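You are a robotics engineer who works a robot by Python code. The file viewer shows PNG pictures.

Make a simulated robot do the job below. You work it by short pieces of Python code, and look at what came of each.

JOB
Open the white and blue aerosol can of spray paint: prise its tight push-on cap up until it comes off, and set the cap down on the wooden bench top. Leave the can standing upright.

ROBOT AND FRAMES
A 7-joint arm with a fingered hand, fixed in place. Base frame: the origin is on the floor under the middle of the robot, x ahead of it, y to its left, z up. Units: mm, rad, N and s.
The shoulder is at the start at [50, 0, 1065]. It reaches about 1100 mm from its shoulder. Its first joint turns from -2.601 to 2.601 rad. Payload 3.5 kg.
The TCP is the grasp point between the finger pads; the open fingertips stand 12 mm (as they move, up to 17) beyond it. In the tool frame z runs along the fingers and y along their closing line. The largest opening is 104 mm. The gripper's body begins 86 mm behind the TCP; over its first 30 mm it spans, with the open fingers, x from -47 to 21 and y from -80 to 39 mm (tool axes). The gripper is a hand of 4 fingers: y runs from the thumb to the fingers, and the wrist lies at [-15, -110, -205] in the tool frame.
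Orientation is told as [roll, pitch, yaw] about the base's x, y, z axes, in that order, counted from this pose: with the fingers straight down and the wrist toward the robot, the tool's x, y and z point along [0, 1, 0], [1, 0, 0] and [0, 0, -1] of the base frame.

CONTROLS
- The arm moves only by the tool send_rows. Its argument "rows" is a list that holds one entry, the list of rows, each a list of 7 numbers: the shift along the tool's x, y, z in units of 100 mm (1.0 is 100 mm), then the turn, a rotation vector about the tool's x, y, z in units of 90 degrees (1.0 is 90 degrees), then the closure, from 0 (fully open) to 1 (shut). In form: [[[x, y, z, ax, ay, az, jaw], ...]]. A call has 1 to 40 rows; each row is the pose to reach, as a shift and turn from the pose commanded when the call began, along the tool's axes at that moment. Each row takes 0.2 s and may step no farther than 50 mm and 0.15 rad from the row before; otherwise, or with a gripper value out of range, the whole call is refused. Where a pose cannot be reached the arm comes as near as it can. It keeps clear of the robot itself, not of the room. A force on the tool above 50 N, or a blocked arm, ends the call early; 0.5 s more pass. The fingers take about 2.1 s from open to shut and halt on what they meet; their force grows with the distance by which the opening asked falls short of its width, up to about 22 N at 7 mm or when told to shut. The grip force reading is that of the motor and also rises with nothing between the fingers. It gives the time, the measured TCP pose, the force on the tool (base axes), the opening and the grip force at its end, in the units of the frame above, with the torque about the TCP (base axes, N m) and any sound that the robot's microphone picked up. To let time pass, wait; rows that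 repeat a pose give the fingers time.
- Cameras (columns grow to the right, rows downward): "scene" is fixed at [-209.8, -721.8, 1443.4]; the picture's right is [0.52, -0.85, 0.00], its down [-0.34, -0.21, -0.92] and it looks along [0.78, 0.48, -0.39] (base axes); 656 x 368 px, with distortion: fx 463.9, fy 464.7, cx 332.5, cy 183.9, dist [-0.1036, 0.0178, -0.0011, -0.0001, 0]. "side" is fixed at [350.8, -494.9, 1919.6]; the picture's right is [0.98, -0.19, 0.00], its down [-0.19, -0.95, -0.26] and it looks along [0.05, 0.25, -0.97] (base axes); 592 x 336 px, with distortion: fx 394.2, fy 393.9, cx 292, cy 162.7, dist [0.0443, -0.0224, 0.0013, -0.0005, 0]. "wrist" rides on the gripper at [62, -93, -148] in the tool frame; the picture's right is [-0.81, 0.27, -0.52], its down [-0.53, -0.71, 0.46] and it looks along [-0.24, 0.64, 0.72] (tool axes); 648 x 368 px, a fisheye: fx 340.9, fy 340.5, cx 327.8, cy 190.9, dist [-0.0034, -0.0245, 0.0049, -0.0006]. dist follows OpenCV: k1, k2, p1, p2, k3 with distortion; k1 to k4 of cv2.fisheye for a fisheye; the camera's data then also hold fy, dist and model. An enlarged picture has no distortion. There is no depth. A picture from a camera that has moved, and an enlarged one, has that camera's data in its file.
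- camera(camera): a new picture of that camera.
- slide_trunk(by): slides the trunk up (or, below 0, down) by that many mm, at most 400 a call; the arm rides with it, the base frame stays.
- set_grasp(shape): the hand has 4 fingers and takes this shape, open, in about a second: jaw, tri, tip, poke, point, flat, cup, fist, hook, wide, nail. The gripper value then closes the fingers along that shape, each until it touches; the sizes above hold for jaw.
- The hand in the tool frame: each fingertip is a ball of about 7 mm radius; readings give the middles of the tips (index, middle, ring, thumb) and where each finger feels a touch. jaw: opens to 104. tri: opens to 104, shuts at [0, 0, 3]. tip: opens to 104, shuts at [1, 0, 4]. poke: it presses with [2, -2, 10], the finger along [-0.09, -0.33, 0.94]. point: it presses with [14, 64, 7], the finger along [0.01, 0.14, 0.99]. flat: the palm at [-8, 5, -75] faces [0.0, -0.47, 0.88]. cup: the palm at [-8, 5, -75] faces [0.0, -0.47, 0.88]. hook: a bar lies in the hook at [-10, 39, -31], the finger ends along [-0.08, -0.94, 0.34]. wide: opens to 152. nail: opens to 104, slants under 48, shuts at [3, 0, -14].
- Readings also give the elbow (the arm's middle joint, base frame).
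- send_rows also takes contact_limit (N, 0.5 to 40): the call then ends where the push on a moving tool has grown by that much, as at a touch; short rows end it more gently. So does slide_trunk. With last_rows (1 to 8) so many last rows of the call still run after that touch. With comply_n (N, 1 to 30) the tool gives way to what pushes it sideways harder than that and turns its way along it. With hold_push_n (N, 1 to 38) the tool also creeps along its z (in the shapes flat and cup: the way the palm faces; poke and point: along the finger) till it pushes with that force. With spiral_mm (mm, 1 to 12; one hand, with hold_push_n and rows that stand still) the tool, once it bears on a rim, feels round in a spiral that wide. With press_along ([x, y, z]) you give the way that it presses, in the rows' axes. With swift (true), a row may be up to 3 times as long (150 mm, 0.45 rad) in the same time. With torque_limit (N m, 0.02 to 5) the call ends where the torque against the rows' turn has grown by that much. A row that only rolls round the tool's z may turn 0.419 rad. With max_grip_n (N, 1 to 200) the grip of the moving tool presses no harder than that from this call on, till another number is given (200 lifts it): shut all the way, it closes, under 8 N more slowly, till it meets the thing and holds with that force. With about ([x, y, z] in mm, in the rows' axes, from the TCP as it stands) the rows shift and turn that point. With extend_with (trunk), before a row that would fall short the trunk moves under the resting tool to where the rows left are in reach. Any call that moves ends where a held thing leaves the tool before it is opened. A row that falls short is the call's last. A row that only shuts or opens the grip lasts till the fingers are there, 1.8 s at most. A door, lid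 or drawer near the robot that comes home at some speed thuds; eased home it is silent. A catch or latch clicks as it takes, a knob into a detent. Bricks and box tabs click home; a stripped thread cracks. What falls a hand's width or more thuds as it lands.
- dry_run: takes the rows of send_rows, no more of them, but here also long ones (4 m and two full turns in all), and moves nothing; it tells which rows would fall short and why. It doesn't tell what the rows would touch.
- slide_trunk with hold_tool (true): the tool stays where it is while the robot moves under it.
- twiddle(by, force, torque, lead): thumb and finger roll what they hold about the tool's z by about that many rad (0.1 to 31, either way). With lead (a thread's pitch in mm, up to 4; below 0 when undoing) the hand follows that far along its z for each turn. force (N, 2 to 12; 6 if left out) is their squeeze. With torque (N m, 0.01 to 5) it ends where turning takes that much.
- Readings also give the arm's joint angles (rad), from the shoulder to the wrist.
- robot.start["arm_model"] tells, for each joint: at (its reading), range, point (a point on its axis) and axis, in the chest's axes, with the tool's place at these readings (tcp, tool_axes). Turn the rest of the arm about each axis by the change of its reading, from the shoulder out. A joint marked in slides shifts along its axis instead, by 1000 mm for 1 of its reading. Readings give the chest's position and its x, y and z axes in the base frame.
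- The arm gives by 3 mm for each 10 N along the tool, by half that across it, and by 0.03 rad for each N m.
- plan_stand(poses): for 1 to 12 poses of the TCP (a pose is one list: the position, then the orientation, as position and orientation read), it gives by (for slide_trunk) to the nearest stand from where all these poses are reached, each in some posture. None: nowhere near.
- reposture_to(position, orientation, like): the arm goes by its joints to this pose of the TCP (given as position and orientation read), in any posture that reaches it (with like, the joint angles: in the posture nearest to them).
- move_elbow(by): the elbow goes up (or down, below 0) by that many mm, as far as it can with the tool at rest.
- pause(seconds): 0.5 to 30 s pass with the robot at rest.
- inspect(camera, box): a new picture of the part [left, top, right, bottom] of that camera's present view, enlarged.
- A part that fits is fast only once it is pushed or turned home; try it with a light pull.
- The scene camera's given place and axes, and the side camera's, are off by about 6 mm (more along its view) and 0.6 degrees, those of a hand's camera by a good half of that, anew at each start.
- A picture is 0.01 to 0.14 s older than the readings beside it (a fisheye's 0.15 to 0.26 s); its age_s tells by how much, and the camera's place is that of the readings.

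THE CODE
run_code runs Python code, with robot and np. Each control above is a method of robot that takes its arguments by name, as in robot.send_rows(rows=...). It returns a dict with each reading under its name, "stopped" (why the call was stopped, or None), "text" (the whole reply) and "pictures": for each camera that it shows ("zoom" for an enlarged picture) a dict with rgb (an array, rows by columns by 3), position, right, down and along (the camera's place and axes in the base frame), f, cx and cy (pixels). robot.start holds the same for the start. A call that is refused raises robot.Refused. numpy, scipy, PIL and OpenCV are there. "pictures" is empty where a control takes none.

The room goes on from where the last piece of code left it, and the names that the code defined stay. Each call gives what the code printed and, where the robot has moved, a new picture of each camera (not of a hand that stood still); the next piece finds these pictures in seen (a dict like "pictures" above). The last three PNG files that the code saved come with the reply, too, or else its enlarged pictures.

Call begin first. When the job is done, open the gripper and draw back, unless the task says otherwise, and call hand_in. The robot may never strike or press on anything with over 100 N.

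Request:
begin()

```text
The code runs in /workdir/runs/start0.
time: 0.0
position: [631.4, -163.9, 1293.2]
orientation: [-0.001, 0.001, 0.001]
force: [-0.1, -0.3, 1.2]
wrist_torque: [0.01, 0.02, 0.01]
grip_width: 103.8
grasp_force: 0.1
shape: jaw
fingertips: [[5.9, 57.9, 3.4], [-10.4, 58.3, 4.0], [-28.0, 59.3, 0.3], [-0.6, -59.5, 1.8]]
joint angles: [0.361, 2.281, 0.126, 0.138, 0.215, -1.665, -0.272]
elbow: [452.2, -152.7, 1434.1]
trunk travel left (down, up): [-550.0, 160.0]
chest position: [-0.8, 0.2, 1064.2]
chest axes: [[1.0, -0.0002, 0.0004], [0.0002, 1.0, -0.0001], [-0.0004, 0.0001, 1.0]]
at 0 s; pictures: scene, wrist, side
```

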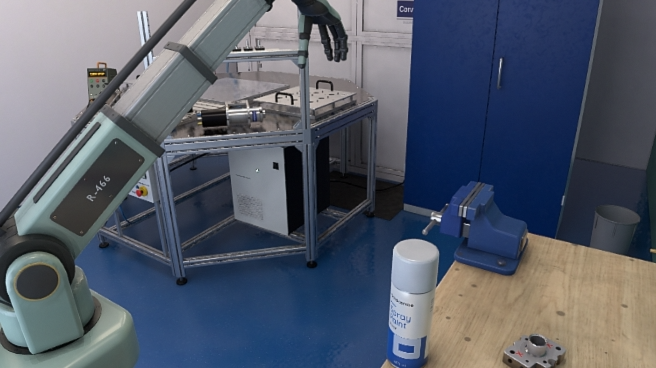

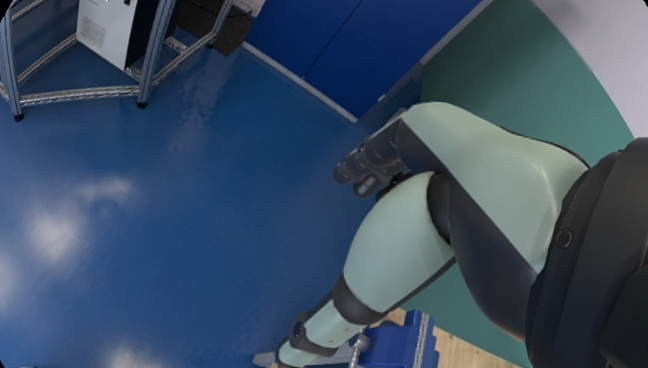

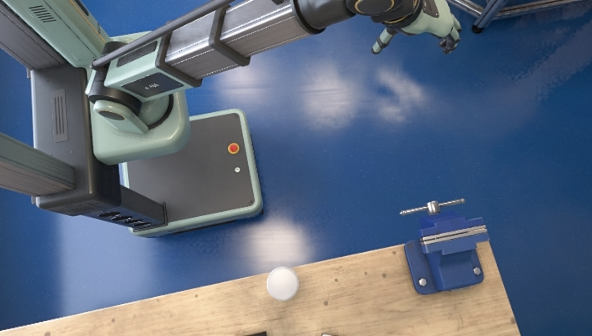

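```python
import pprint
s=robot.start
for k,v in s.items():
    if k not in('pictures',): print(k, v)
for k,p in s['pictures'].items():
    print(k,{a:b for a,b in p.items() if a!='rgb'})
r=robot.inspect(camera='scene',box=[340,220,500,368])
r=robot.inspect(camera='scene',box=[400,160,656,368])
r=robot.inspect(camera='side',box=[220,236,380,336])
```

```text
stopped None
text time: 0.0
position: [631.4, -163.9, 1293.2]
orientation: [-0.001, 0.001, 0.001]
force: [-0.1, -0.3, 1.2]
wrist_torque: [0.01, 0.02, 0.01]
grip_width: 103.8
grasp_force: 0.1
shape: jaw
fingertips: [[5.9, 57.9, 3.4], [-10.4, 58.3, 4.0], [-28.0, 59.3, 0.3], [-0.6, -59.5, 1.8]]
joint angles: [0.361, 2.281, 0.126, 0.138, 0.215, -1.665, -0.272]
elbow: [452.2, -152.7, 1434.1]
trunk travel left (down, up): [-550.0, 160.0]
chest position: [-0.8, 0.2, 1064.2]
chest axes: [[1.0, -0.0002, 0.0004], [0.0002, 1.0, -0.0001], [-0.0004, 0.0001, 1.0]]
time 0.0
position [631.4, -163.9, 1293.2]
orientation [-0.001, 0.001, 0.001]
force [-0.1, -0.3, 1.2]
wrist_torque [0.01, 0.02, 0.01]
grip_width 103.8
grasp_force 0.1
shape jaw
fingertips [[5.9, 57.9, 3.4], [-10.4, 58.3, 4.0], [-28.0, 59.3, 0.3], [-0.6, -59.5, 1.8]]
joint angles [0.361, 2.281, 0.126, 0.138, 0.215, -1.665, -0.272]
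elbow [452.2, -152.7, 1434.1]
trunk travel left (down, up) [-550.0, 160.0]
chest position [-0.8, 0.2, 1064.2]
chest axes [[1.0, -0.0002, 0.0004], [0.0002, 1.0, -0.0001], [-0.0004, 0.0001, 1.0]]
arm_model {'at': [0.36181, 2.28045, 0.12654, 0.1384, 0.21537, -1.66435, -0.27297], 'range': [[-2.56563, 2.56563], [0.66323, 2.40855], [0.0, 0.24435], [0.0, 0.24435], [-2.86234, 2.86234], [-2.00713, 2.00713], [-3.00197, 3.00197]], 'point': [[50.4, -0.1, -129.4], [50.5, -0.1, 0.6], [338.9, -109.3, 265.3], [451.4, -151.9, 368.6], [451.4, -151.9, 368.6], [522.3, -178.8, 433.7], [561.4, -178.8, 381.8]], 'axis': [[-0.0004, 0.0001, -1.0], [-0.354, -0.9352, 0.0], [0.7097, -0.2686, 0.6513], [0.7097, -0.2686, 0.6513], [0.7097, -0.2686, 0.6513], [-0.2156, -0.9629, -0.1622], [0.6014, -0.0001, -0.7989]], 'slides': [False, False, True, True, False, False, False], 'tcp': [632.7, -163.8, 228.4], 'tool_axes': [[0.0003, 1.0, 0.0001], [1.0, -0.0003, -0.0005], [-0.0005, 0.0001, -1.0]]}
scene {'position': array([-209.8, -721.8, 1443.4]), 'right': array([ 0.5236, -0.8519,  0.    ]), 'down': array([-0.3351, -0.206 , -0.9194]), 'along': array([ 0.7833,  0.4814, -0.3933]), 'f': 463.9, 'cx': 332.5, 'cy': 183.9, 'fy': 464.7, 'dist': array([-1.036e-01,  1.780e-02, -1.100e-03, -1.000e-04,  0.000e+00]), 'model': 'radial', 'age_s': 0.093}
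wrist {'position': array([ 539.4, -100.7, 1440.7]), 'right': array([ 0.2742, -0.8107,  0.5172]), 'down': array([-0.7133, -0.5322, -0.456 ]), 'along': array([ 0.645 , -0.2439, -0.7242]), 'f': 340.9, 'cx': 327.8, 'cy': 190.9, 'fy': 340.5, 'dist': array([-0.0034, -0.0245,  0.0049, -0.0006]), 'model': 'fisheye', 'age_s': 0.203}
side {'position': array([ 350.8, -494.9, 1919.6]), 'right': array([ 0.9811, -0.1935,  0.    ]), 'down': array([-0.187 , -0.9486, -0.2553]), 'along': array([ 0.0494,  0.2504, -0.9669]), 'f': 394.2, 'cx': 292.0, 'cy': 162.7, 'fy': 393.9, 'dist': array([ 0.0443, -0.0224,  0.0013, -0.0005,  0.    ]), 'model': 'radial', 'age_s': 0.093}
at 0 s; pictures: 002_zoom.png, 003_zoom.png, 004_zoom.png
```

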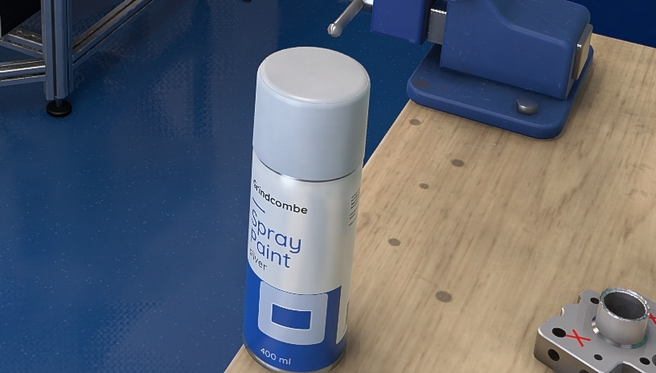

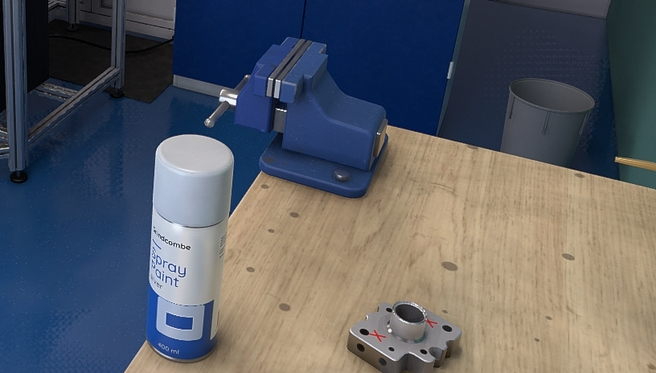

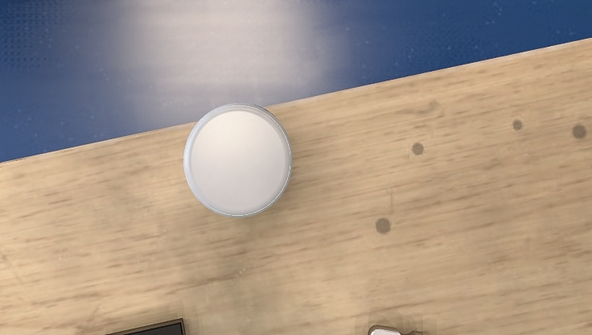

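```python
import cv2
from scipy.spatial.transform import Rotation as Rot
def ray(p,u,v):
    K=np.array([[p['f'],0,p['cx']],[0,p.get('fy',p['f']),p['cy']],[0,0,1.]])
    pt=np.array([[[u,v]]],float)
    m=p.get('model')
    if m=='fisheye': x,y=cv2.fisheye.undistortPoints(pt,K,np.array(p['dist'],float))[0,0]
    elif m=='radial': x,y=cv2.undistortPoints(pt,K,np.array(p['dist'],float))[0,0]
    else: x,y=(u-p['cx'])/p['f'],(v-p['cy'])/p.get('fy',p['f'])
    d=np.array(p['right'])*x+np.array(p['down'])*y+np.array(p['along'])
    return np.array(p['position'],float),d/np.linalg.norm(d)
def proj(p,X):
    X=np.atleast_2d(np.array(X,float))-np.array(p['position'])
    C=np.stack([X@np.array(p['right']),X@np.array(p['down']),X@np.array(p['along'])],1)
    K=np.array([[p['f'],0,p['cx']],[0,p.get('fy',p['f']),p['cy']],[0,0,1.]])
    m=p.get('model')
    if m=='fisheye': return cv2.fisheye.projectPoints(C[None],np.zeros(3),np.zeros(3),K,np.array(p['dist'],float))[0][0]
    d=np.array(p['dist'],float) if m=='radial' else np.zeros(5)
    return cv2.projectPoints(C,np.zeros(3),np.zeros(3),K,d)[0][:,0]
def tri(*rays):
    A=np.zeros((3,3));b=np.zeros(3)
    for o,d in rays:
        M=np.eye(3)-np.outer(d,d);A+=M;b+=M@o
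    X=np.linalg.solve(A,b)
    return X,[float(np.linalg.norm(np.cross(X-o,d))) for o,d in rays]
def onz(p,u,v,z):
    o,d=ray(p,u,v);return o+d*(z-o[2])/d[2]
P0=s['pictures']
print(tri(ray(P0['scene'],415.5,250),ray(P0['side'],283,283)))
zs=robot.inspect(camera='scene',box=[360,230,470,310])['pictures']['zoom']
print({a:b for a,b in zs.items() if a!='rgb'})
zs2=robot.inspect(camera='scene',box=[350,290,470,368])['pictures']['zoom']
zd=robot.inspect(camera='side',box=[380,180,560,310])['pictures']['zoom']
```

```text
(array([ 328.76771043, -524.29816522, 1101.80462065]), [3.428328990683143, 3.4283289906830485])
{'position': array([-209.8, -721.8, 1443.4]), 'right': array([ 0.5236, -0.8519,  0.    ]), 'down': array([-0.3351, -0.206 , -0.9194]), 'along': array([ 0.7833,  0.4814, -0.3933]), 'f': 2108.4, 'cx': -52.8, 'cy': -209.8, 'age_s': 0.093}
at 0 s; pictures: 005_zoom.png, 006_zoom.png, 007_zoom.png
```

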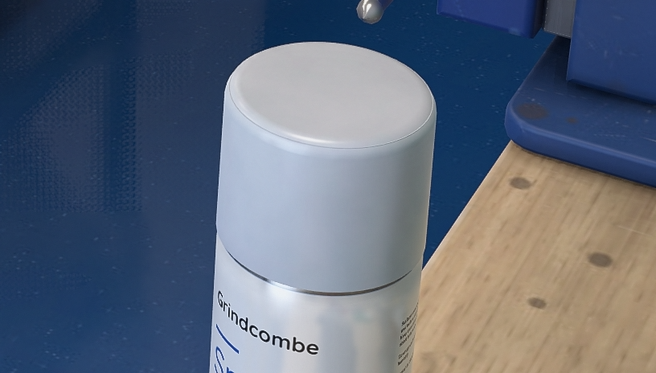

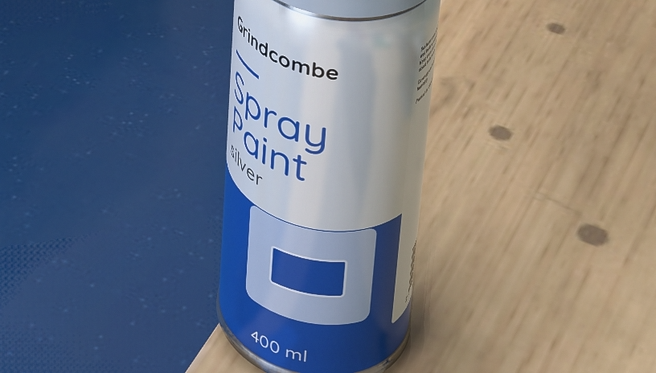

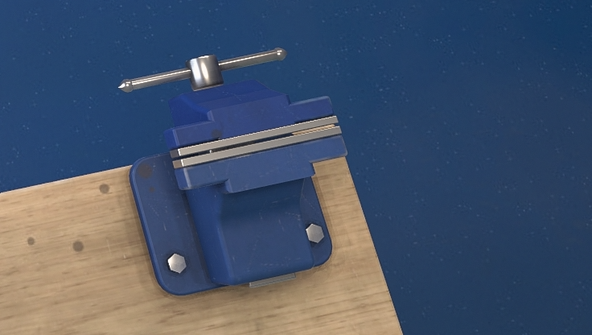

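```python
R0=np.array([[0,1,0],[1,0,0],[0,0,-1.]]).T
def o2R(o): return Rot.from_euler('xyz',o).as_matrix()@R0
def R2o(R): return Rot.from_matrix(R@R0.T).as_euler('xyz')
st={'r':s,'jaw':0.0}
def show(r):
    print(r['text'])
def cur():
    r=st['r'];return np.array(r['position'],float),o2R(r['orientation'])
def mkrows(pos,R,jaw=None,step=40,astep=0.12,hold=0,p0=None,Rc=None,n=None):
    if p0 is None: p0,Rc=cur()
    if jaw is None: jaw=st['jaw']
    d=Rc.T@(np.array(pos,float)-p0); rv=Rot.from_matrix(Rc.T@R).as_rotvec()
    if n is None: n=int(max(1,np.ceil(np.linalg.norm(d)/step),np.ceil(np.linalg.norm(rv)/astep)))
    rows=[list(map(float,list(d*(i/n)/100)+list(rv*(i/n)/(np.pi/2))+[jaw])) for i in range(1,n+1)]
    return rows+[rows[-1]]*hold
def send(rows,v=True,**k):
    r=robot.send_rows(rows=[rows],**k); st['r']=r; st['jaw']=rows[-1][6]
    if v: show(r)
    return r
def move(pos,R=None,jaw=None,step=40,astep=0.12,hold=0,v=True,n=None,**k):
    if R is None: R=cur()[1]
    return send(mkrows(pos,R,jaw,step,astep,hold,n=n),v=v,**k)
def dry(pos,R,**k):
    r=robot.dry_run(rows=[mkrows(pos,R,**k)]); print(r['text']); return r
for uv in [(0,331),(200,286),(400,245),(488,242),(520,335)]: print(uv,onz(P0['side'],*uv,900))
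for uv in [(382,366),(454,261),(528,233),(656,263),(533,352)]: print(uv,onz(P0['scene'],*uv,900))
dry([380,-520,1330],o2R([0,0,-1.3]))
```

```text
(0, 331) [-351.62339046 -499.83585078  900.        ]
(200, 286) [ 120.84990618 -494.32390115  900.        ]
(400, 245) [ 628.73979186 -494.2879113   900.        ]
(488, 242) [ 846.73688414 -528.38186481  900.        ]
(520, 335) [ 850.10888733 -747.73135585  900.        ]
(382, 366) [ 295.01238522 -502.73167789  900.        ]
(454, 261) [ 649.30789434 -502.11747715  900.        ]
(528, 233) [ 862.67366164 -619.45258843  900.        ]
(656, 263) [ 867.37202854 -900.62143533  900.        ]
(533, 352) [ 446.98273347 -704.92430297  900.        ]
every row is in reach
fingertips at the last pose, as now bent (base frame): [[401.0, -574.0, 1326.0], [385.0, -579.0, 1325.0], [369.0, -584.0, 1329.0], [365.0, -463.0, 1327.0]]
at 0 s; pictures: scene, wrist, side
```

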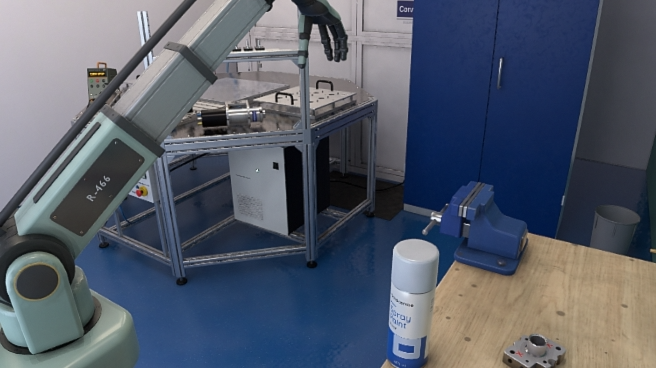

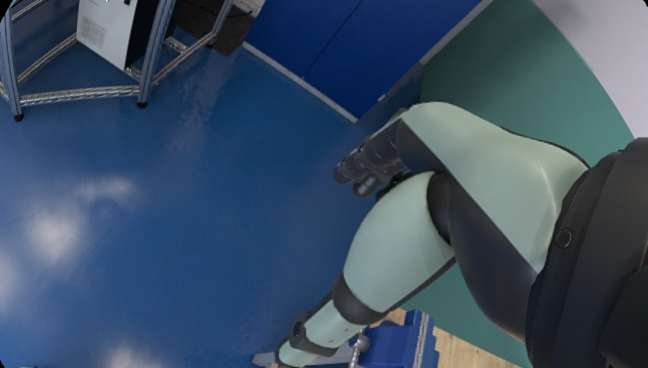

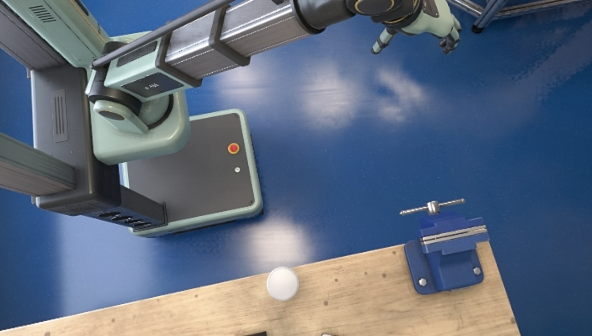

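```python
r=move([380,-520,1300],o2R([0,0,-1.3]),hold=2)
```

```text
time: 3.7
position: [381.1, -518.0, 1297.6]
orientation: [0.001, 0.0, -1.301]
force: [0.0, 0.2, 0.3]
mean force: [-0.22, -0.32, 0.08]
wrist_torque: [-0.02, 0.0, 0.01]
grip_width: 103.8
grasp_force: 0.1
shape: jaw
fingertips: [[5.9, 57.9, 3.4], [-10.4, 58.3, 4.0], [-28.0, 59.3, 0.3], [-0.6, -59.5, 1.8]]
joint angles: [0.963, 2.285, 0.129, 0.14, -0.202, -1.667, 0.253]
elbow: [293.1, -352.2, 1435.0]
joints allow a turn about the tool's z of: [0.873, -1.222]
trunk travel left (down, up): [-550.0, 160.0]
chest position: [-1.0, -0.2, 1064.2]
chest axes: [[1.0, 0.0, 0.0007], [0.0, 1.0, 0.0003], [-0.0007, -0.0003, 1.0]]
at 4 s; pictures: scene, wrist, side
```

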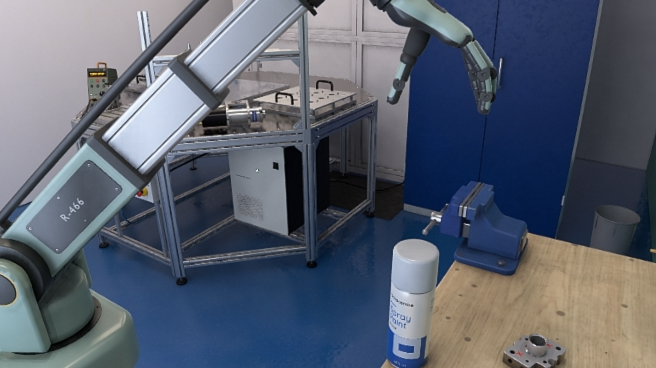

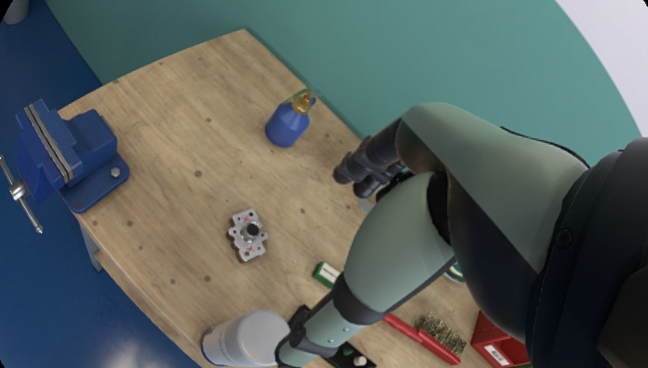

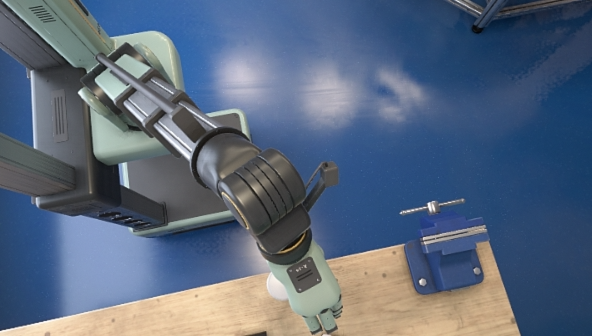

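```python
W1=seen['wrist']
z1=robot.inspect(camera='wrist',box=[170,268,330,368])['pictures']['zoom']
dry([130,-560,1300],o2R([0,0,-2.0]))
r=move([130,-560,1300],o2R([0,0,-2.0]),hold=2)
```

```text
every row is in reach
fingertips at the last pose, as now bent (base frame): [[110.0, -617.0, 1299.0], [95.0, -610.0, 1298.0], [79.0, -603.0, 1302.0], [154.0, -508.0, 1300.0]]
time: 5.8
position: [128.6, -560.4, 1303.8]
orientation: [0.008, 0.003, -2.001]
force: [0.0, -0.1, 0.2]
mean force: [-0.77, 0.1, 0.22]
wrist_torque: [-0.03, 0.01, 0.01]
grip_width: 103.8
grasp_force: 0.0
shape: jaw
fingertips: [[5.9, 57.9, 3.4], [-10.4, 58.3, 4.0], [-28.0, 59.3, 0.3], [-0.6, -59.5, 1.8]]
joint angles: [1.332, 2.332, 0.117, 0.127, -0.386, -1.782, 0.482]
elbow: [144.0, -383.4, 1441.5]
joints allow a turn about the tool's z of: [0.524, -1.571]
trunk travel left (down, up): [-550.0, 160.0]
chest position: [-1.3, -0.2, 1064.2]
chest axes: [[1.0, 0.0, 0.0009], [0.0, 1.0, 0.0003], [-0.0009, -0.0003, 1.0]]
at 6 s; pictures: scene, wrist, side, 012_zoom.png
```

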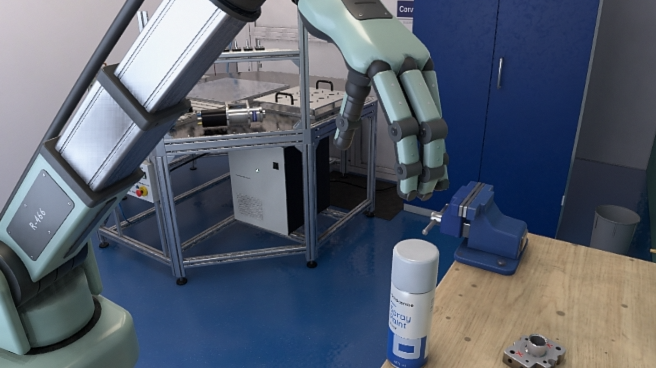

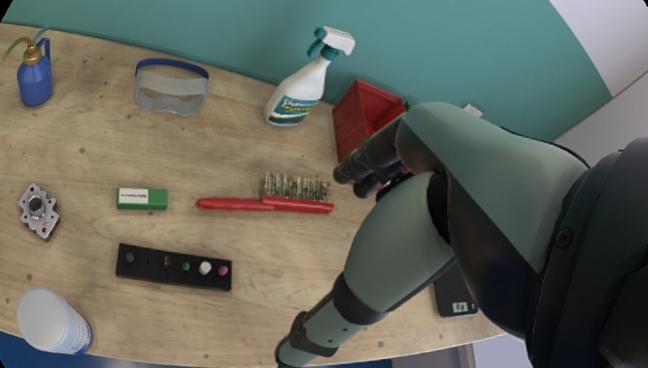

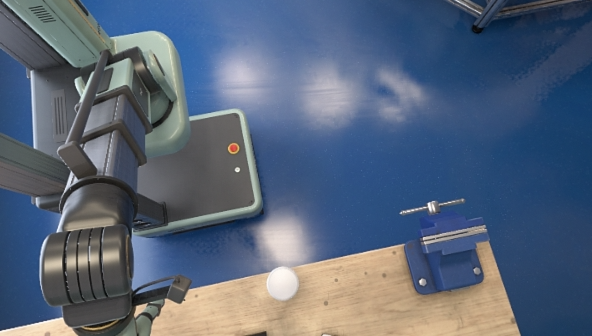

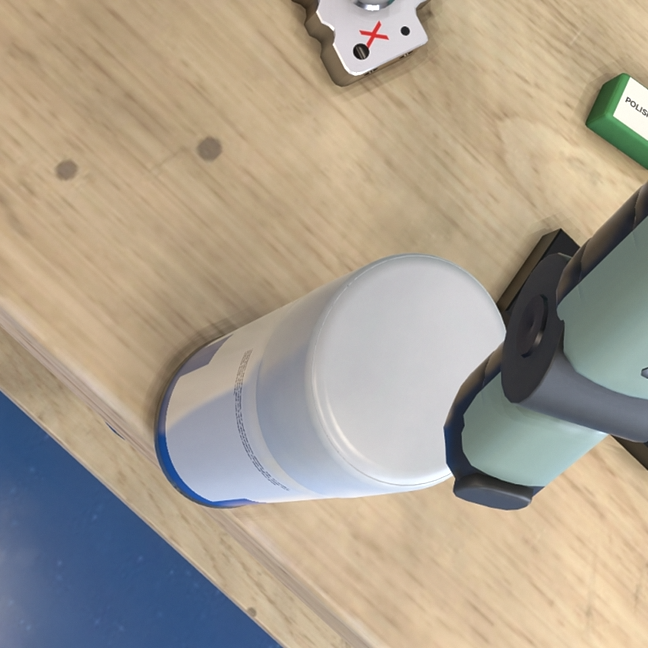

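```python
W2=seen['wrist']
z2=robot.inspect(camera='wrist',box=[0,270,120,368])['pictures']['zoom']
z2b=robot.inspect(camera='wrist',box=[100,160,350,320])['pictures']['zoom']
z2c=robot.inspect(camera='side',box=[253,258,313,308])['pictures']['zoom']
for z in (z1,z2,z2c): print({a:b for a,b in z.items() if a!='rgb'},z['rgb'].shape)
```

```text
{'position': array([ 416.7, -412.8, 1446.1]), 'right': array([-0.7067, -0.481 ,  0.5188]), 'down': array([-0.7045,  0.5458, -0.4535]), 'along': array([-0.0651, -0.686 , -0.7246]), 'f': 1140.3, 'cx': 639.7, 'cy': -167.2, 'age_s': 0.212} (648, 648, 3)
{'position': array([ 222.3, -501.7, 1451.7]), 'right': array([-0.8553,  0.0854,  0.5111]), 'down': array([-0.1857,  0.8703, -0.456 ]), 'along': array([-0.4838, -0.4849, -0.7285]), 'f': 346.4, 'cx': 742.7, 'cy': -95.0, 'age_s': 0.195} (648, 648, 3)
{'position': array([ 350.8, -494.9, 1919.6]), 'right': array([ 0.9811, -0.1935,  0.    ]), 'down': array([-0.187 , -0.9486, -0.2553]), 'along': array([ 0.0494,  0.2504, -0.9669]), 'f': 2666.3, 'cx': 356.6, 'cy': -642.4, 'age_s': 0.085} (335, 592, 3)
at 6 s; pictures: 016_zoom.png, 017_zoom.png, 018_zoom.png
```

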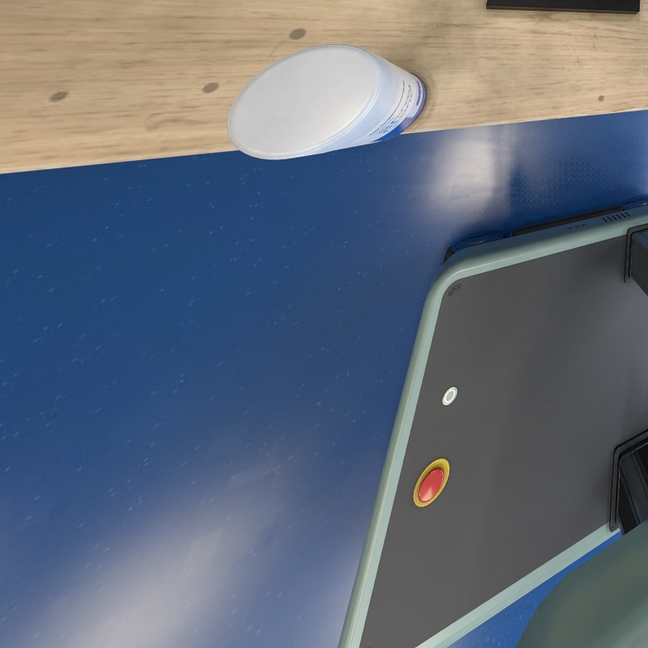

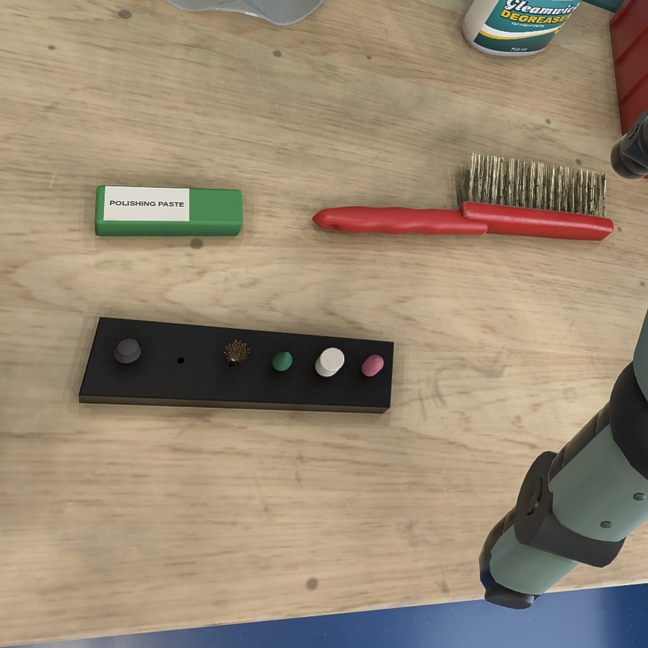

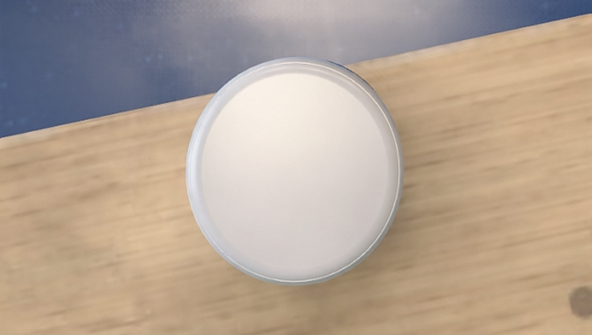

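```python
print('cap wrist',tri(ray(z1,412,370),ray(z2,303,102)))
print('cap all',tri(ray(z1,412,370),ray(z2,303,102),ray(z2c,298,175),ray(zs,329,93)))
print('knot1',tri(ray(z1,209,148),ray(z2,297,34)),tri(ray(z1,209,148),ray(z2,297,34),ray(zs2,592,234)))
print('knot2',tri(ray(z1,66,170),ray(z2,210,87)),tri(ray(z1,66,170),ray(z2,210,87),ray(zs2,500,132)))
from PIL import Image,ImageDraw
def overlay(p,circles,name,scale=1):
    im=Image.fromarray(np.array(p['rgb']).astype(np.uint8)); im=im.resize((im.width*scale,im.height*scale)); d=ImageDraw.Draw(im)
    for c,rad,col in circles:
        t=np.linspace(0,2*np.pi,60); X=np.array(c)+np.stack([rad*np.cos(t),rad*np.sin(t),0*t],1)
        uv=(proj(p,X)+0.5)*scale; d.line([tuple(a) for a in uv],fill=col)
    im.save(name)
C=[([329,-527,1101],33,'red'),([329,-527,1050],33,'green'),([329,-527,900],33,'yellow')]
overlay(z1,C,'a.png');overlay(zs,C,'b.png');overlay(zs2,C,'c.png')
```

```text
cap wrist (array([ 330.47009384, -523.79394333, 1096.24422517]), [0.8128664913716835, 0.8128664913713861])
cap all (array([ 330.01549543, -524.3585035 , 1099.70074983]), [1.731030905242817, 1.7562969796080599, 2.592265670443363, 3.839419890991362])
knot1 (array([ 420.19098323, -599.97318509,  890.32417752]), [0.669846900095032, 0.66984690009506]) (array([ 419.35644521, -598.55383277,  900.82702954]), [1.7510378513431595, 3.1368115958787355, 3.2025377843152563])
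knot2 (array([ 457.34749417, -552.82610114,  890.27997399]), [0.27215213730472954, 0.27215213730469096]) (array([ 455.71814193, -552.04294795,  901.46472737]), [1.9756055638276628, 2.966943253209082, 3.105297234769045])
at 6 s; pictures: a.png, b.png, c.png
```

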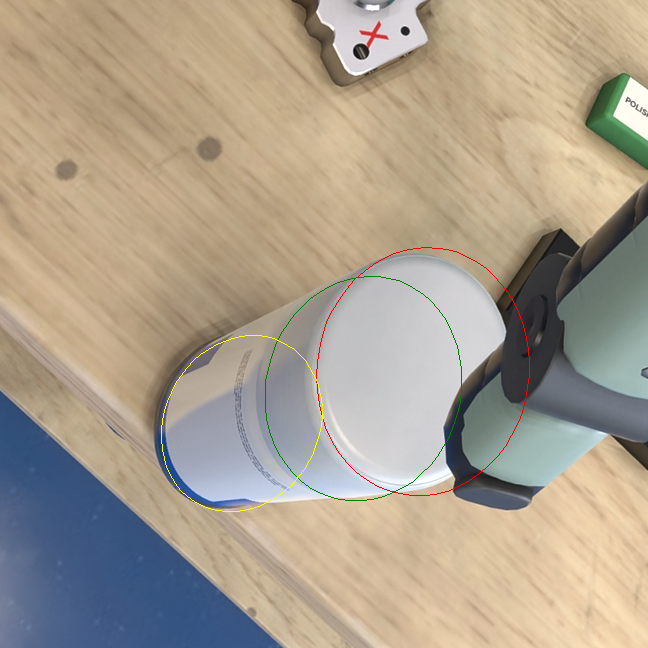

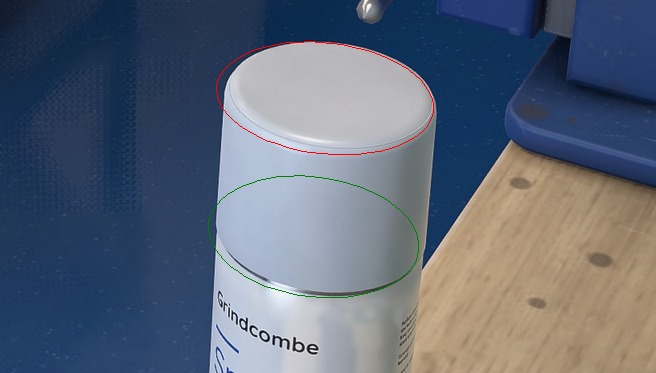

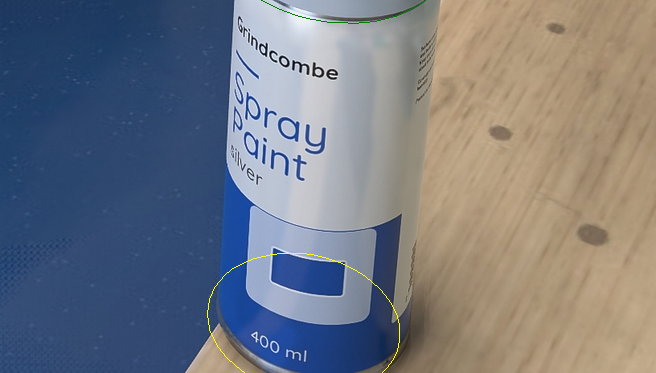

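```python
CAN=np.array([330.,-524.5])
Rg=o2R([0,0,-np.pi/2])
def tcp_for(c,z,R,off=(-3,0)):
    return np.array([c[0],c[1],z])-R@np.array([off[0],off[1],0])
p=tcp_for(CAN,1140,Rg);print(p)
dry(p,Rg)
r=move(tcp_for(CAN,1220,Rg),Rg,v=False)
r=move(p,Rg,step=20,hold=3)
zz=robot.inspect(camera='scene',box=[330,150,510,300])
```

```text
[ 333.  -524.5 1140. ]
every row is in reach
fingertips at the last pose, as now bent (base frame): [[338.0, -583.0, 1133.0], [321.0, -584.0, 1132.0], [304.0, -584.0, 1136.0], [332.0, -466.0, 1134.0]]
time: 9.1
position: [332.9, -524.7, 1138.7]
orientation: [0.001, -0.001, -1.565]
force: [-1.0, 0.0, -0.7]
mean force: [0.57, -0.36, -0.62]
wrist_torque: [0.01, 0.04, 0.02]
grip_width: 103.8
grasp_force: 0.1
shape: jaw
fingertips: [[5.9, 57.9, 3.4], [-10.4, 58.3, 4.0], [-28.0, 59.3, 0.3], [-0.6, -59.5, 1.8]]
joint angles: [0.995, 2.087, 0.079, 0.087, -0.332, -1.522, 0.489]
elbow: [271.6, -339.7, 1294.2]
joints allow a turn about the tool's z of: [1.047, -1.396]
trunk travel left (down, up): [-550.0, 160.0]
chest position: [-1.1, -0.2, 1064.2]
chest axes: [[1.0, 0.0, 0.0007], [0.0, 1.0, 0.0003], [-0.0007, -0.0003, 1.0]]
at 9 s; pictures: scene, wrist, side, 022_zoom.png
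```

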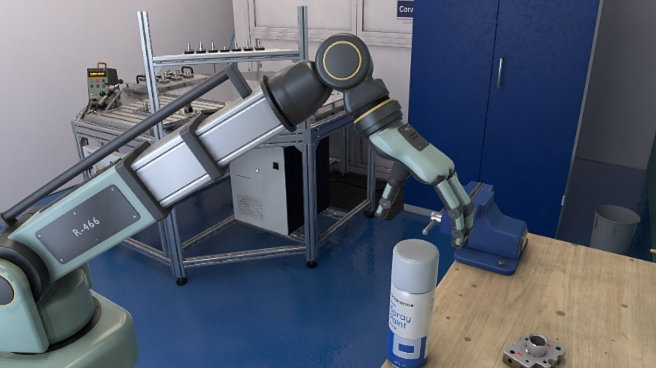

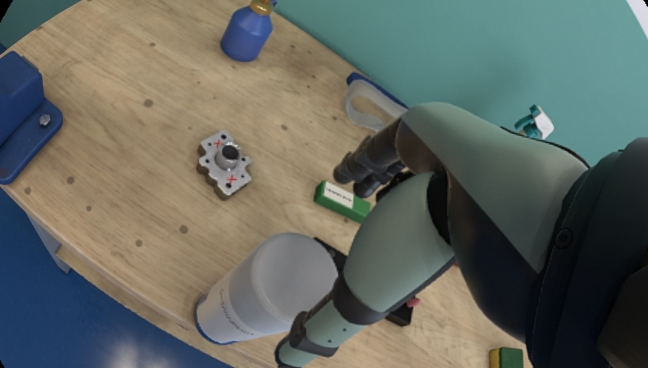

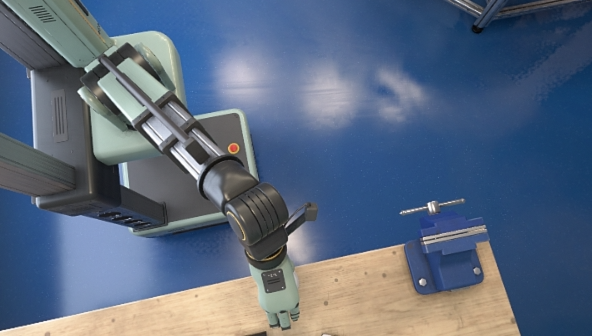

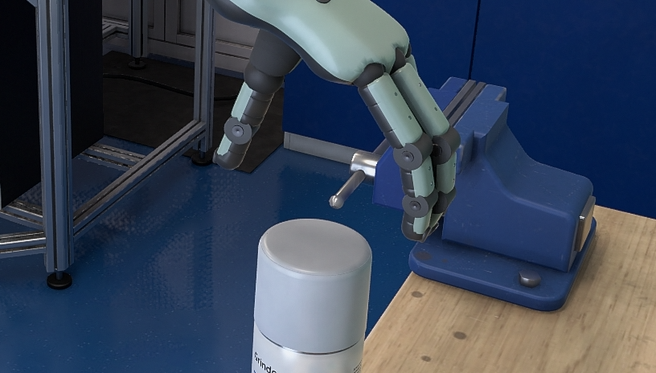

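```python
z3=robot.inspect(camera='wrist',box=[180,150,400,368])['pictures']['zoom']
zz3=zz['pictures']['zoom']
def tips():
    p,R=cur(); return [p+R@np.array(t) for t in st['r']['fingertips']]
C=[([330,-524.5,1097],32,'red'),([330,-524.5,1047],33,'green'),([330,-524.5,897],33,'yellow')]+[(t,7,'cyan') for t in tips()]
overlay(z3,C,'a.png');overlay(zz3,C,'b.png')
```

```text
at 9 s; pictures: a.png, b.png
```

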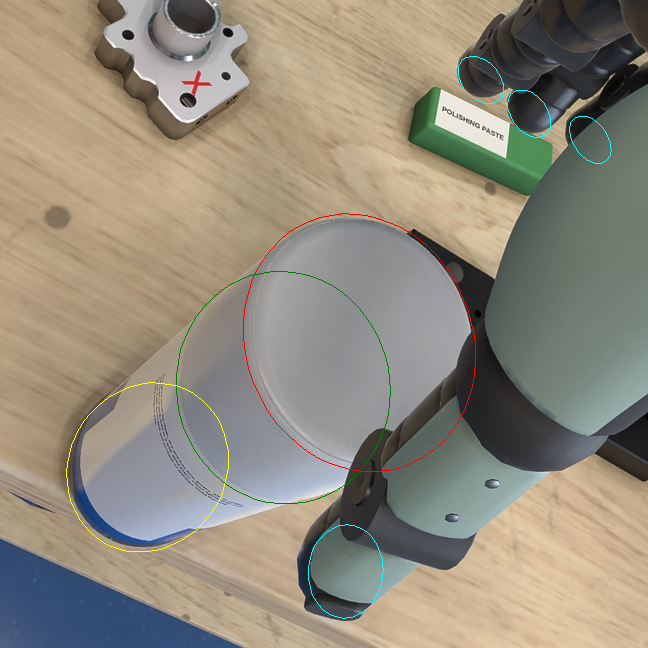

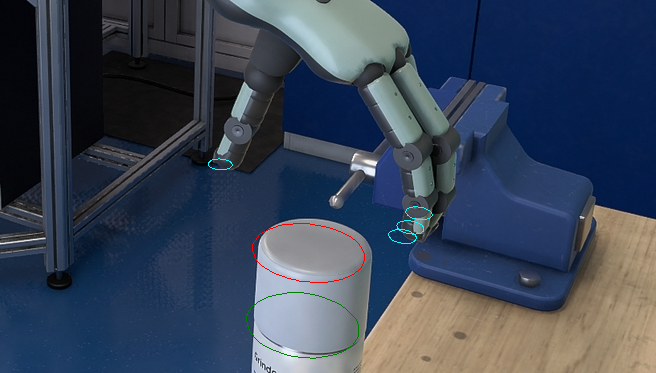

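```python
CAN=np.array([329.7,-525.])
r=move(tcp_for(CAN,1071,Rg),Rg,step=10,hold=2,contact_limit=3)
r=send([[0,0,0,0,0,0,0.22]]*3,v=False);print(r['grip_width'],r['fingertips'])
r=send([[0,0,0,0,0,0,1.0]]*4,max_grip_n=6)
zz=robot.inspect(camera='scene',box=[330,190,510,368])
```

```text
time: 12.4
position: [332.2, -523.7, 1071.7]
orientation: [0.003, -0.003, -1.574]
force: [0.2, -0.8, 0.0]
mean force: [0.19, -0.41, 0.14]
wrist_torque: [0.01, 0.02, -0.05]
grip_width: 103.8
grasp_force: 0.1
shape: jaw
fingertips: [[5.9, 57.9, 3.4], [-10.4, 58.3, 4.0], [-28.0, 59.3, 0.3], [-0.6, -59.5, 1.8]]
joint angles: [0.993, 1.977, 0.065, 0.073, -0.34, -1.422, 0.534]
elbow: [267.8, -335.9, 1237.3]
joints allow a turn about the tool's z of: [1.047, -1.571]
trunk travel left (down, up): [-550.0, 160.0]
chest position: [-1.1, -0.2, 1064.2]
chest axes: [[1.0, 0.0, 0.0007], [0.0, 1.0, 0.0002], [-0.0007, -0.0002, 1.0]]
82.5 [[5.5, 48.2, 3.4], [-10.3, 47.4, 3.6], [-26.6, 48.0, -0.2], [-0.3, -47.7, 2.8]]
time: 15.8
position: [332.2, -523.8, 1071.5]
orientation: [0.003, -0.001, -1.574]
force: [-0.4, -0.6, -0.5]
mean force: [0.01, -0.22, 0.26]
wrist_torque: [0.07, 0.06, -0.02]
grip_width: 60.1
grasp_force: 6.0
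shape: jaw
fingertips: [[6.4, 35.5, 3.8], [-10.5, 36.0, 3.8], [-27.0, 29.9, -0.6], [0.0, -38.5, 3.3]]
touch: [[5.6, 30.3, 4.1], [-10.5, 31.3, 4.2], -, [-0.6, -32.6, 2.9]]
joint angles: [0.993, 1.977, 0.065, 0.073, -0.34, -1.424, 0.534]
elbow: [267.8, -335.9, 1237.3]
joints allow a turn about the tool's z of: [1.047, -1.571]
trunk travel left (down, up): [-550.0, 160.0]
chest position: [-1.1, -0.2, 1064.1]
chest axes: [[1.0, 0.0, 0.0007], [0.0, 1.0, 0.0003], [-0.0007, -0.0003, 1.0]]
at 16 s; pictures: scene, wrist, side, 028_zoom.png
```

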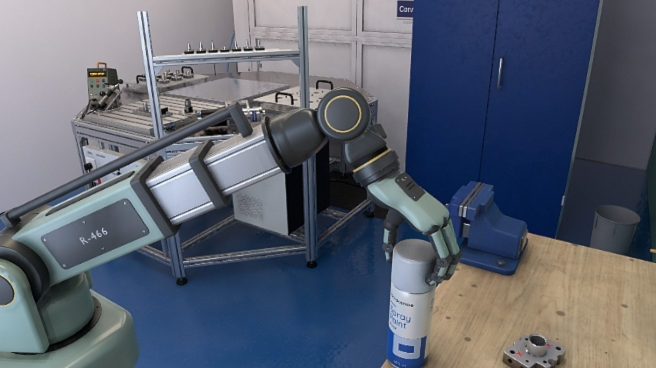

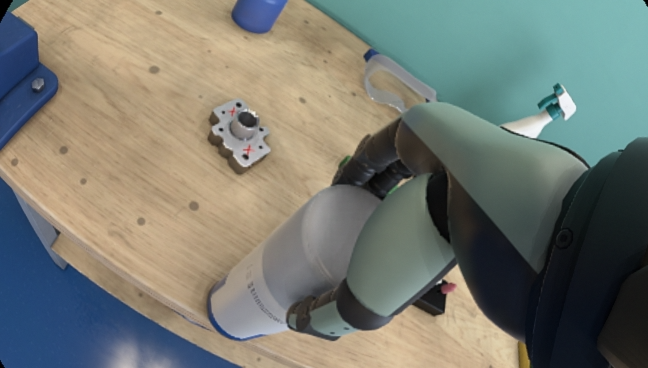

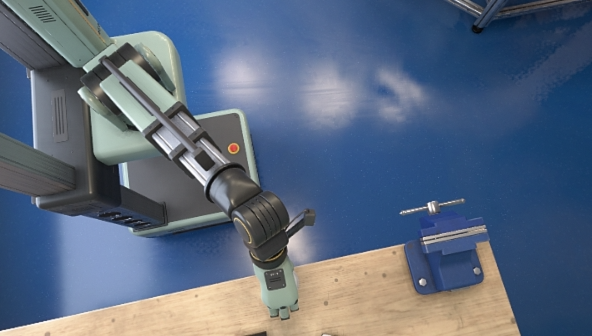

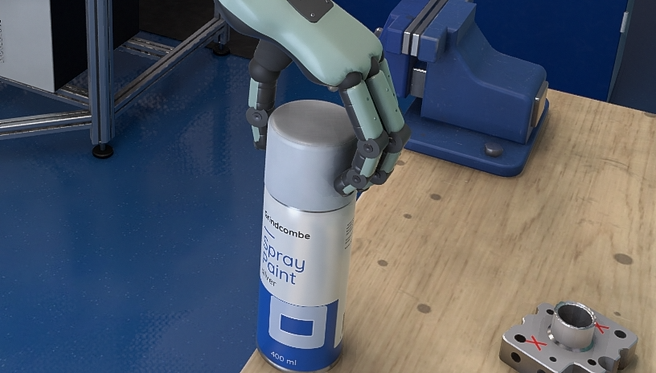

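```python
def brief(r,tag=''):
    print(tag,'t',r['time'],'p',r['position'],'o',r['orientation'],'F',r.get('mean force',r['force']),'T',r['wrist_torque'],'w',r['grip_width'],'g',r['grasp_force'],'STOP '+str(r['stopped']) if r['stopped'] else '', {k:v for k,v in r.items() if 'sound' in k or 'hear' in k or 'mic' in k} or '')
r=send([[0,0,0,0,0,0,1.0]]*5,max_grip_n=200)
for i in range(4):
    r=send([[0,0,-0.01,0,0,0,1.0]]+[[0,0,-0.02,0,0,0,1.0]]*6,v=False);brief(r)
print(r['text'])
zz=robot.inspect(camera='scene',box=[330,190,510,368])
```

```text
time: 16.9
position: [332.1, -523.8, 1071.4]
orientation: [0.003, -0.003, -1.574]
force: [-1.0, 0.5, 0.9]
mean force: [0.08, 0.1, 0.1]
wrist_torque: [-0.01, 0.03, -0.05]
grip_width: 53.3
grasp_force: 21.9
shape: jaw
fingertips: [[7.6, 35.6, 4.3], [-10.5, 36.0, 3.8], [-27.2, 28.3, -0.5], [0.6, -37.0, 2.8]]
touch: [[5.5, 29.4, 3.8], [-10.3, 30.6, 4.2], [-25.5, 24.4, -0.6], [0.0, -32.9, 3.4]]
joint angles: [0.993, 1.977, 0.065, 0.073, -0.34, -1.422, 0.536]
elbow: [267.8, -335.9, 1237.3]
joints allow a turn about the tool's z of: [1.047, -1.571]
trunk travel left (down, up): [-550.0, 160.0]
chest position: [-1.1, -0.2, 1064.2]
chest axes: [[1.0, 0.0, 0.0007], [0.0, 1.0, 0.0003], [-0.0007, -0.0003, 1.0]]
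 t 18.4 p [332.7, -524.1, 1071.7] o [0.003, -0.003, -1.574] F [-0.42, 0.0, -3.21] T [-0.02, -0.02, -0.01] w 53.0 g 21.8  
 t 19.9 p [334.1, -523.8, 1073.8] o [0.003, -0.003, -1.574] F [0.0, -0.02, -3.17] T [-0.01, -0.04, -0.03] w 53.0 g 22.3  
 t 21.4 p [333.5, -524.5, 1076.3] o [0.003, -0.003, -1.574] F [0.0, 0.1, -4.06] T [0.01, -0.01, -0.02] w 52.9 g 22.2  
 t 22.9 p [334.3, -524.0, 1078.3] o [0.003, -0.003, -1.574] F [0.02, -0.21, -3.87] T [0.02, -0.03, -0.01] w 52.9 g 22.2  
time: 22.9
position: [334.3, -524.0, 1078.3]
orientation: [0.003, -0.003, -1.574]
force: [0.7, -0.2, -3.9]
mean force: [0.02, -0.21, -3.87]
wrist_torque: [0.02, -0.03, -0.01]
grip_width: 52.9
grasp_force: 22.2
shape: jaw
fingertips: [[5.7, 34.0, 4.3], [-10.5, 36.0, 3.8], [-27.2, 28.8, -0.1], [-0.3, -38.3, 3.3]]
touch: [[5.6, 30.9, 3.2], [-9.7, 32.0, 3.3], [-23.6, 25.5, -0.4], [0.2, -32.9, 3.5]]
joint angles: [0.993, 1.988, 0.065, 0.075, -0.34, -1.433, 0.532]
elbow: [268.9, -340.3, 1247.2]
joints allow a turn about the tool's z of: [1.047, -1.571]
trunk travel left (down, up): [-550.0, 160.0]
chest position: [-0.7, -1.2, 1063.5]
chest axes: [[1.0, 0.0, 0.0006], [0.0, 1.0, 0.0005], [-0.0006, -0.0005, 1.0]]
at 23 s; pictures: scene, wrist, side, 035_zoom.png
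```

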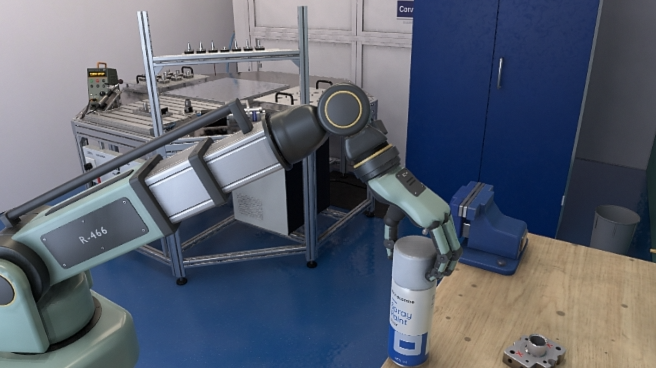

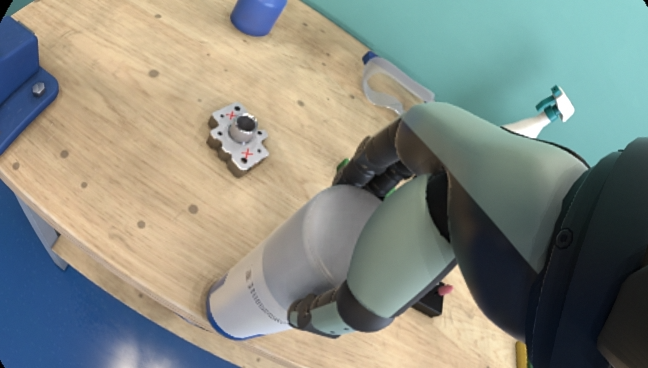

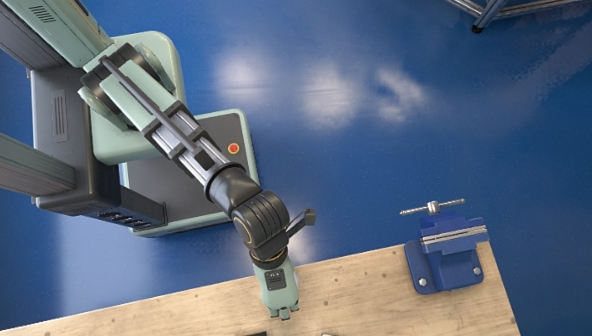

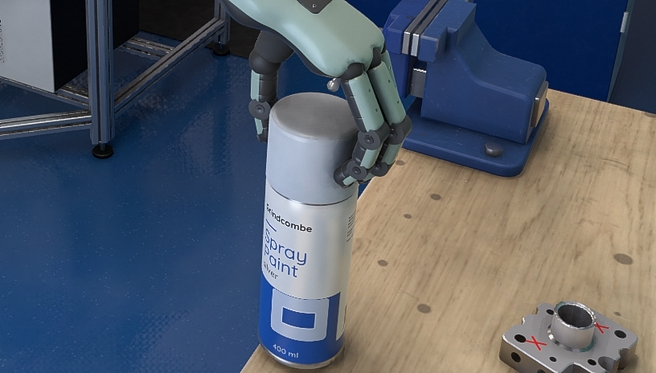

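```python
W3=seen['wrist']
for n,uv in dict(part1=(228,97),part2=(209,135),part3=(241,173),part4=(270,150),oil=(255,25),vise=(57,92),visef=(5,152)).items(): print(n,onz(W3,*uv,905).round())
for n,uv in dict(hold1=(119,244),hold2=(116,276),hold3=(232,261),hold4=(231,290),paste=(117,200),edge=(150,362),edge2=(250,365),oil=(35,95)).items(): print(n,onz(W2,*uv,905).round())
for n,uv in dict(b1=(130,170),b2=(160,285),b3=(180,294),b4=(328,260),b5=(250,287)).items(): print(n,onz(zd,*uv,910).round())
print(tri(ray(zd,176,263),ray(P0['scene'],502.5,262.5)))
zv=robot.inspect(camera='scene',box=[415,170,545,285])['pictures']['zoom']
```

```text
part1 [ 466. -759.  905.]
part2 [ 453. -688.  905.]
part3 [ 395. -666.  905.]
part4 [ 380. -721.  905.]
oil [ 522. -947.  905.]
vise [ 643. -615.  905.]
visef [ 634. -516.  905.]
hold1 [ 266. -682.  905.]
hold2 [ 264. -629.  905.]
hold3 [  69. -683.  905.]
hold4 [  71. -631.  905.]
paste [ 283. -758.  905.]
edge [ 203. -501.  905.]
edge2 [  41. -505.  905.]
oil [ 528. -941.  905.]
b1 [ 636. -498.  910.]
b2 [ 635. -606.  910.]
b3 [ 652. -618.  910.]
b4 [ 798. -615.  910.]
b5 [ 718. -624.  910.]
(array([ 653.30635443, -595.04892478,  924.26879912]), [6.67981991432876, 6.679819914328776])
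at 23 s; pictures: 037_zoom.png
```

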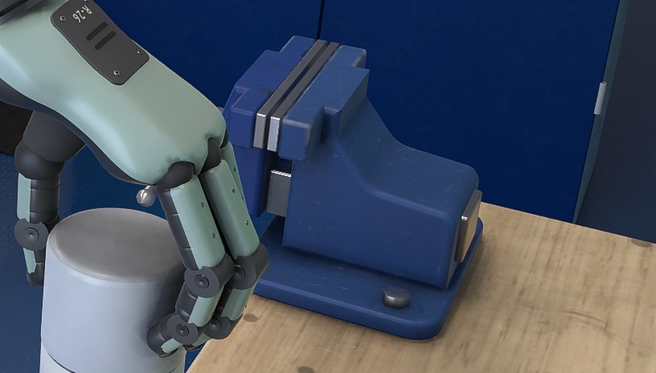

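```python
r=move([334,-530,1095],Rg,step=10,v=False);brief(r)
r=move([400,-575,1095],Rg,step=15,v=False);brief(r)
r=move([533,-615,1095],Rg,step=15,hold=2,v=False);brief(r)
r=move([533,-615,1078],Rg,step=5,hold=4,v=False,contact_limit=4);brief(r)
for i in range(8):
    r=send([[0,0,0.015,0,0,0,1.0]]*5,v=False);brief(r)
    if r['mean force'][2]>-1: break
print(r['text'])
zz=robot.inspect(camera='scene',box=[400,170,580,330])
```

```text
t 24.0 p [332.5, -529.9, 1096.1] o [0.003, -0.003, -1.574] F [-0.1, -0.3, -4.5] T [0.01, -0.04, 0.0] w 50.9 g 22.1  
 t 26.0 p [402.5, -574.5, 1094.2] o [0.001, 0.006, -1.568] F [0.0, -0.2, -3.3] T [-0.01, -0.05, -0.01] w 50.8 g 22.1  
 t 29.5 p [531.4, -615.2, 1096.0] o [-0.003, 0.001, -1.567] F [0.09, -0.03, -3.97] T [-0.03, -0.01, 0.02] w 50.7 g 22.2  
 t 31.2 p [532.1, -614.7, 1078.9] o [-0.003, 0.0, -1.575] F [0.23, -0.07, -2.82] T [-0.03, -0.02, 0.01] w 50.7 g 22.0  
 t 32.3 p [533.8, -615.4, 1077.7] o [-0.003, -0.002, -1.575] F [1.16, 0.08, 0.14] T [-0.09, -0.03, 0.01] w 50.7 g 21.9  
time: 32.3
position: [533.8, -615.4, 1077.7]
orientation: [-0.003, -0.002, -1.575]
force: [1.1, 0.3, 0.6]
mean force: [1.16, 0.08, 0.14]
wrist_torque: [-0.09, -0.03, 0.01]
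grip_width: 50.7
grasp_force: 21.9
shape: jaw
fingertips: [[6.2, 30.6, 4.0], [-10.5, 36.0, 3.8], [-26.9, 31.7, -0.2], [0.9, -37.4, 3.2]]
touch: [[3.3, 26.8, 4.7], [-11.0, 30.6, 3.9], [-25.5, 28.2, 0.3], [0.1, -33.1, 3.3]]
joint angles: [0.82, 1.878, 0.157, 0.166, -0.436, -1.395, 0.724]
elbow: [455.7, -433.8, 1251.0]
joints allow a turn about the tool's z of: [1.047, -1.745]
trunk travel left (down, up): [-550.0, 160.0]
chest position: [-0.5, -1.1, 1063.6]
chest axes: [[1.0, 0.0, 0.0004], [0.0, 1.0, 0.0003], [-0.0004, -0.0003, 1.0]]
at 32 s; pictures: scene, wrist, side, 043_zoom.png
```

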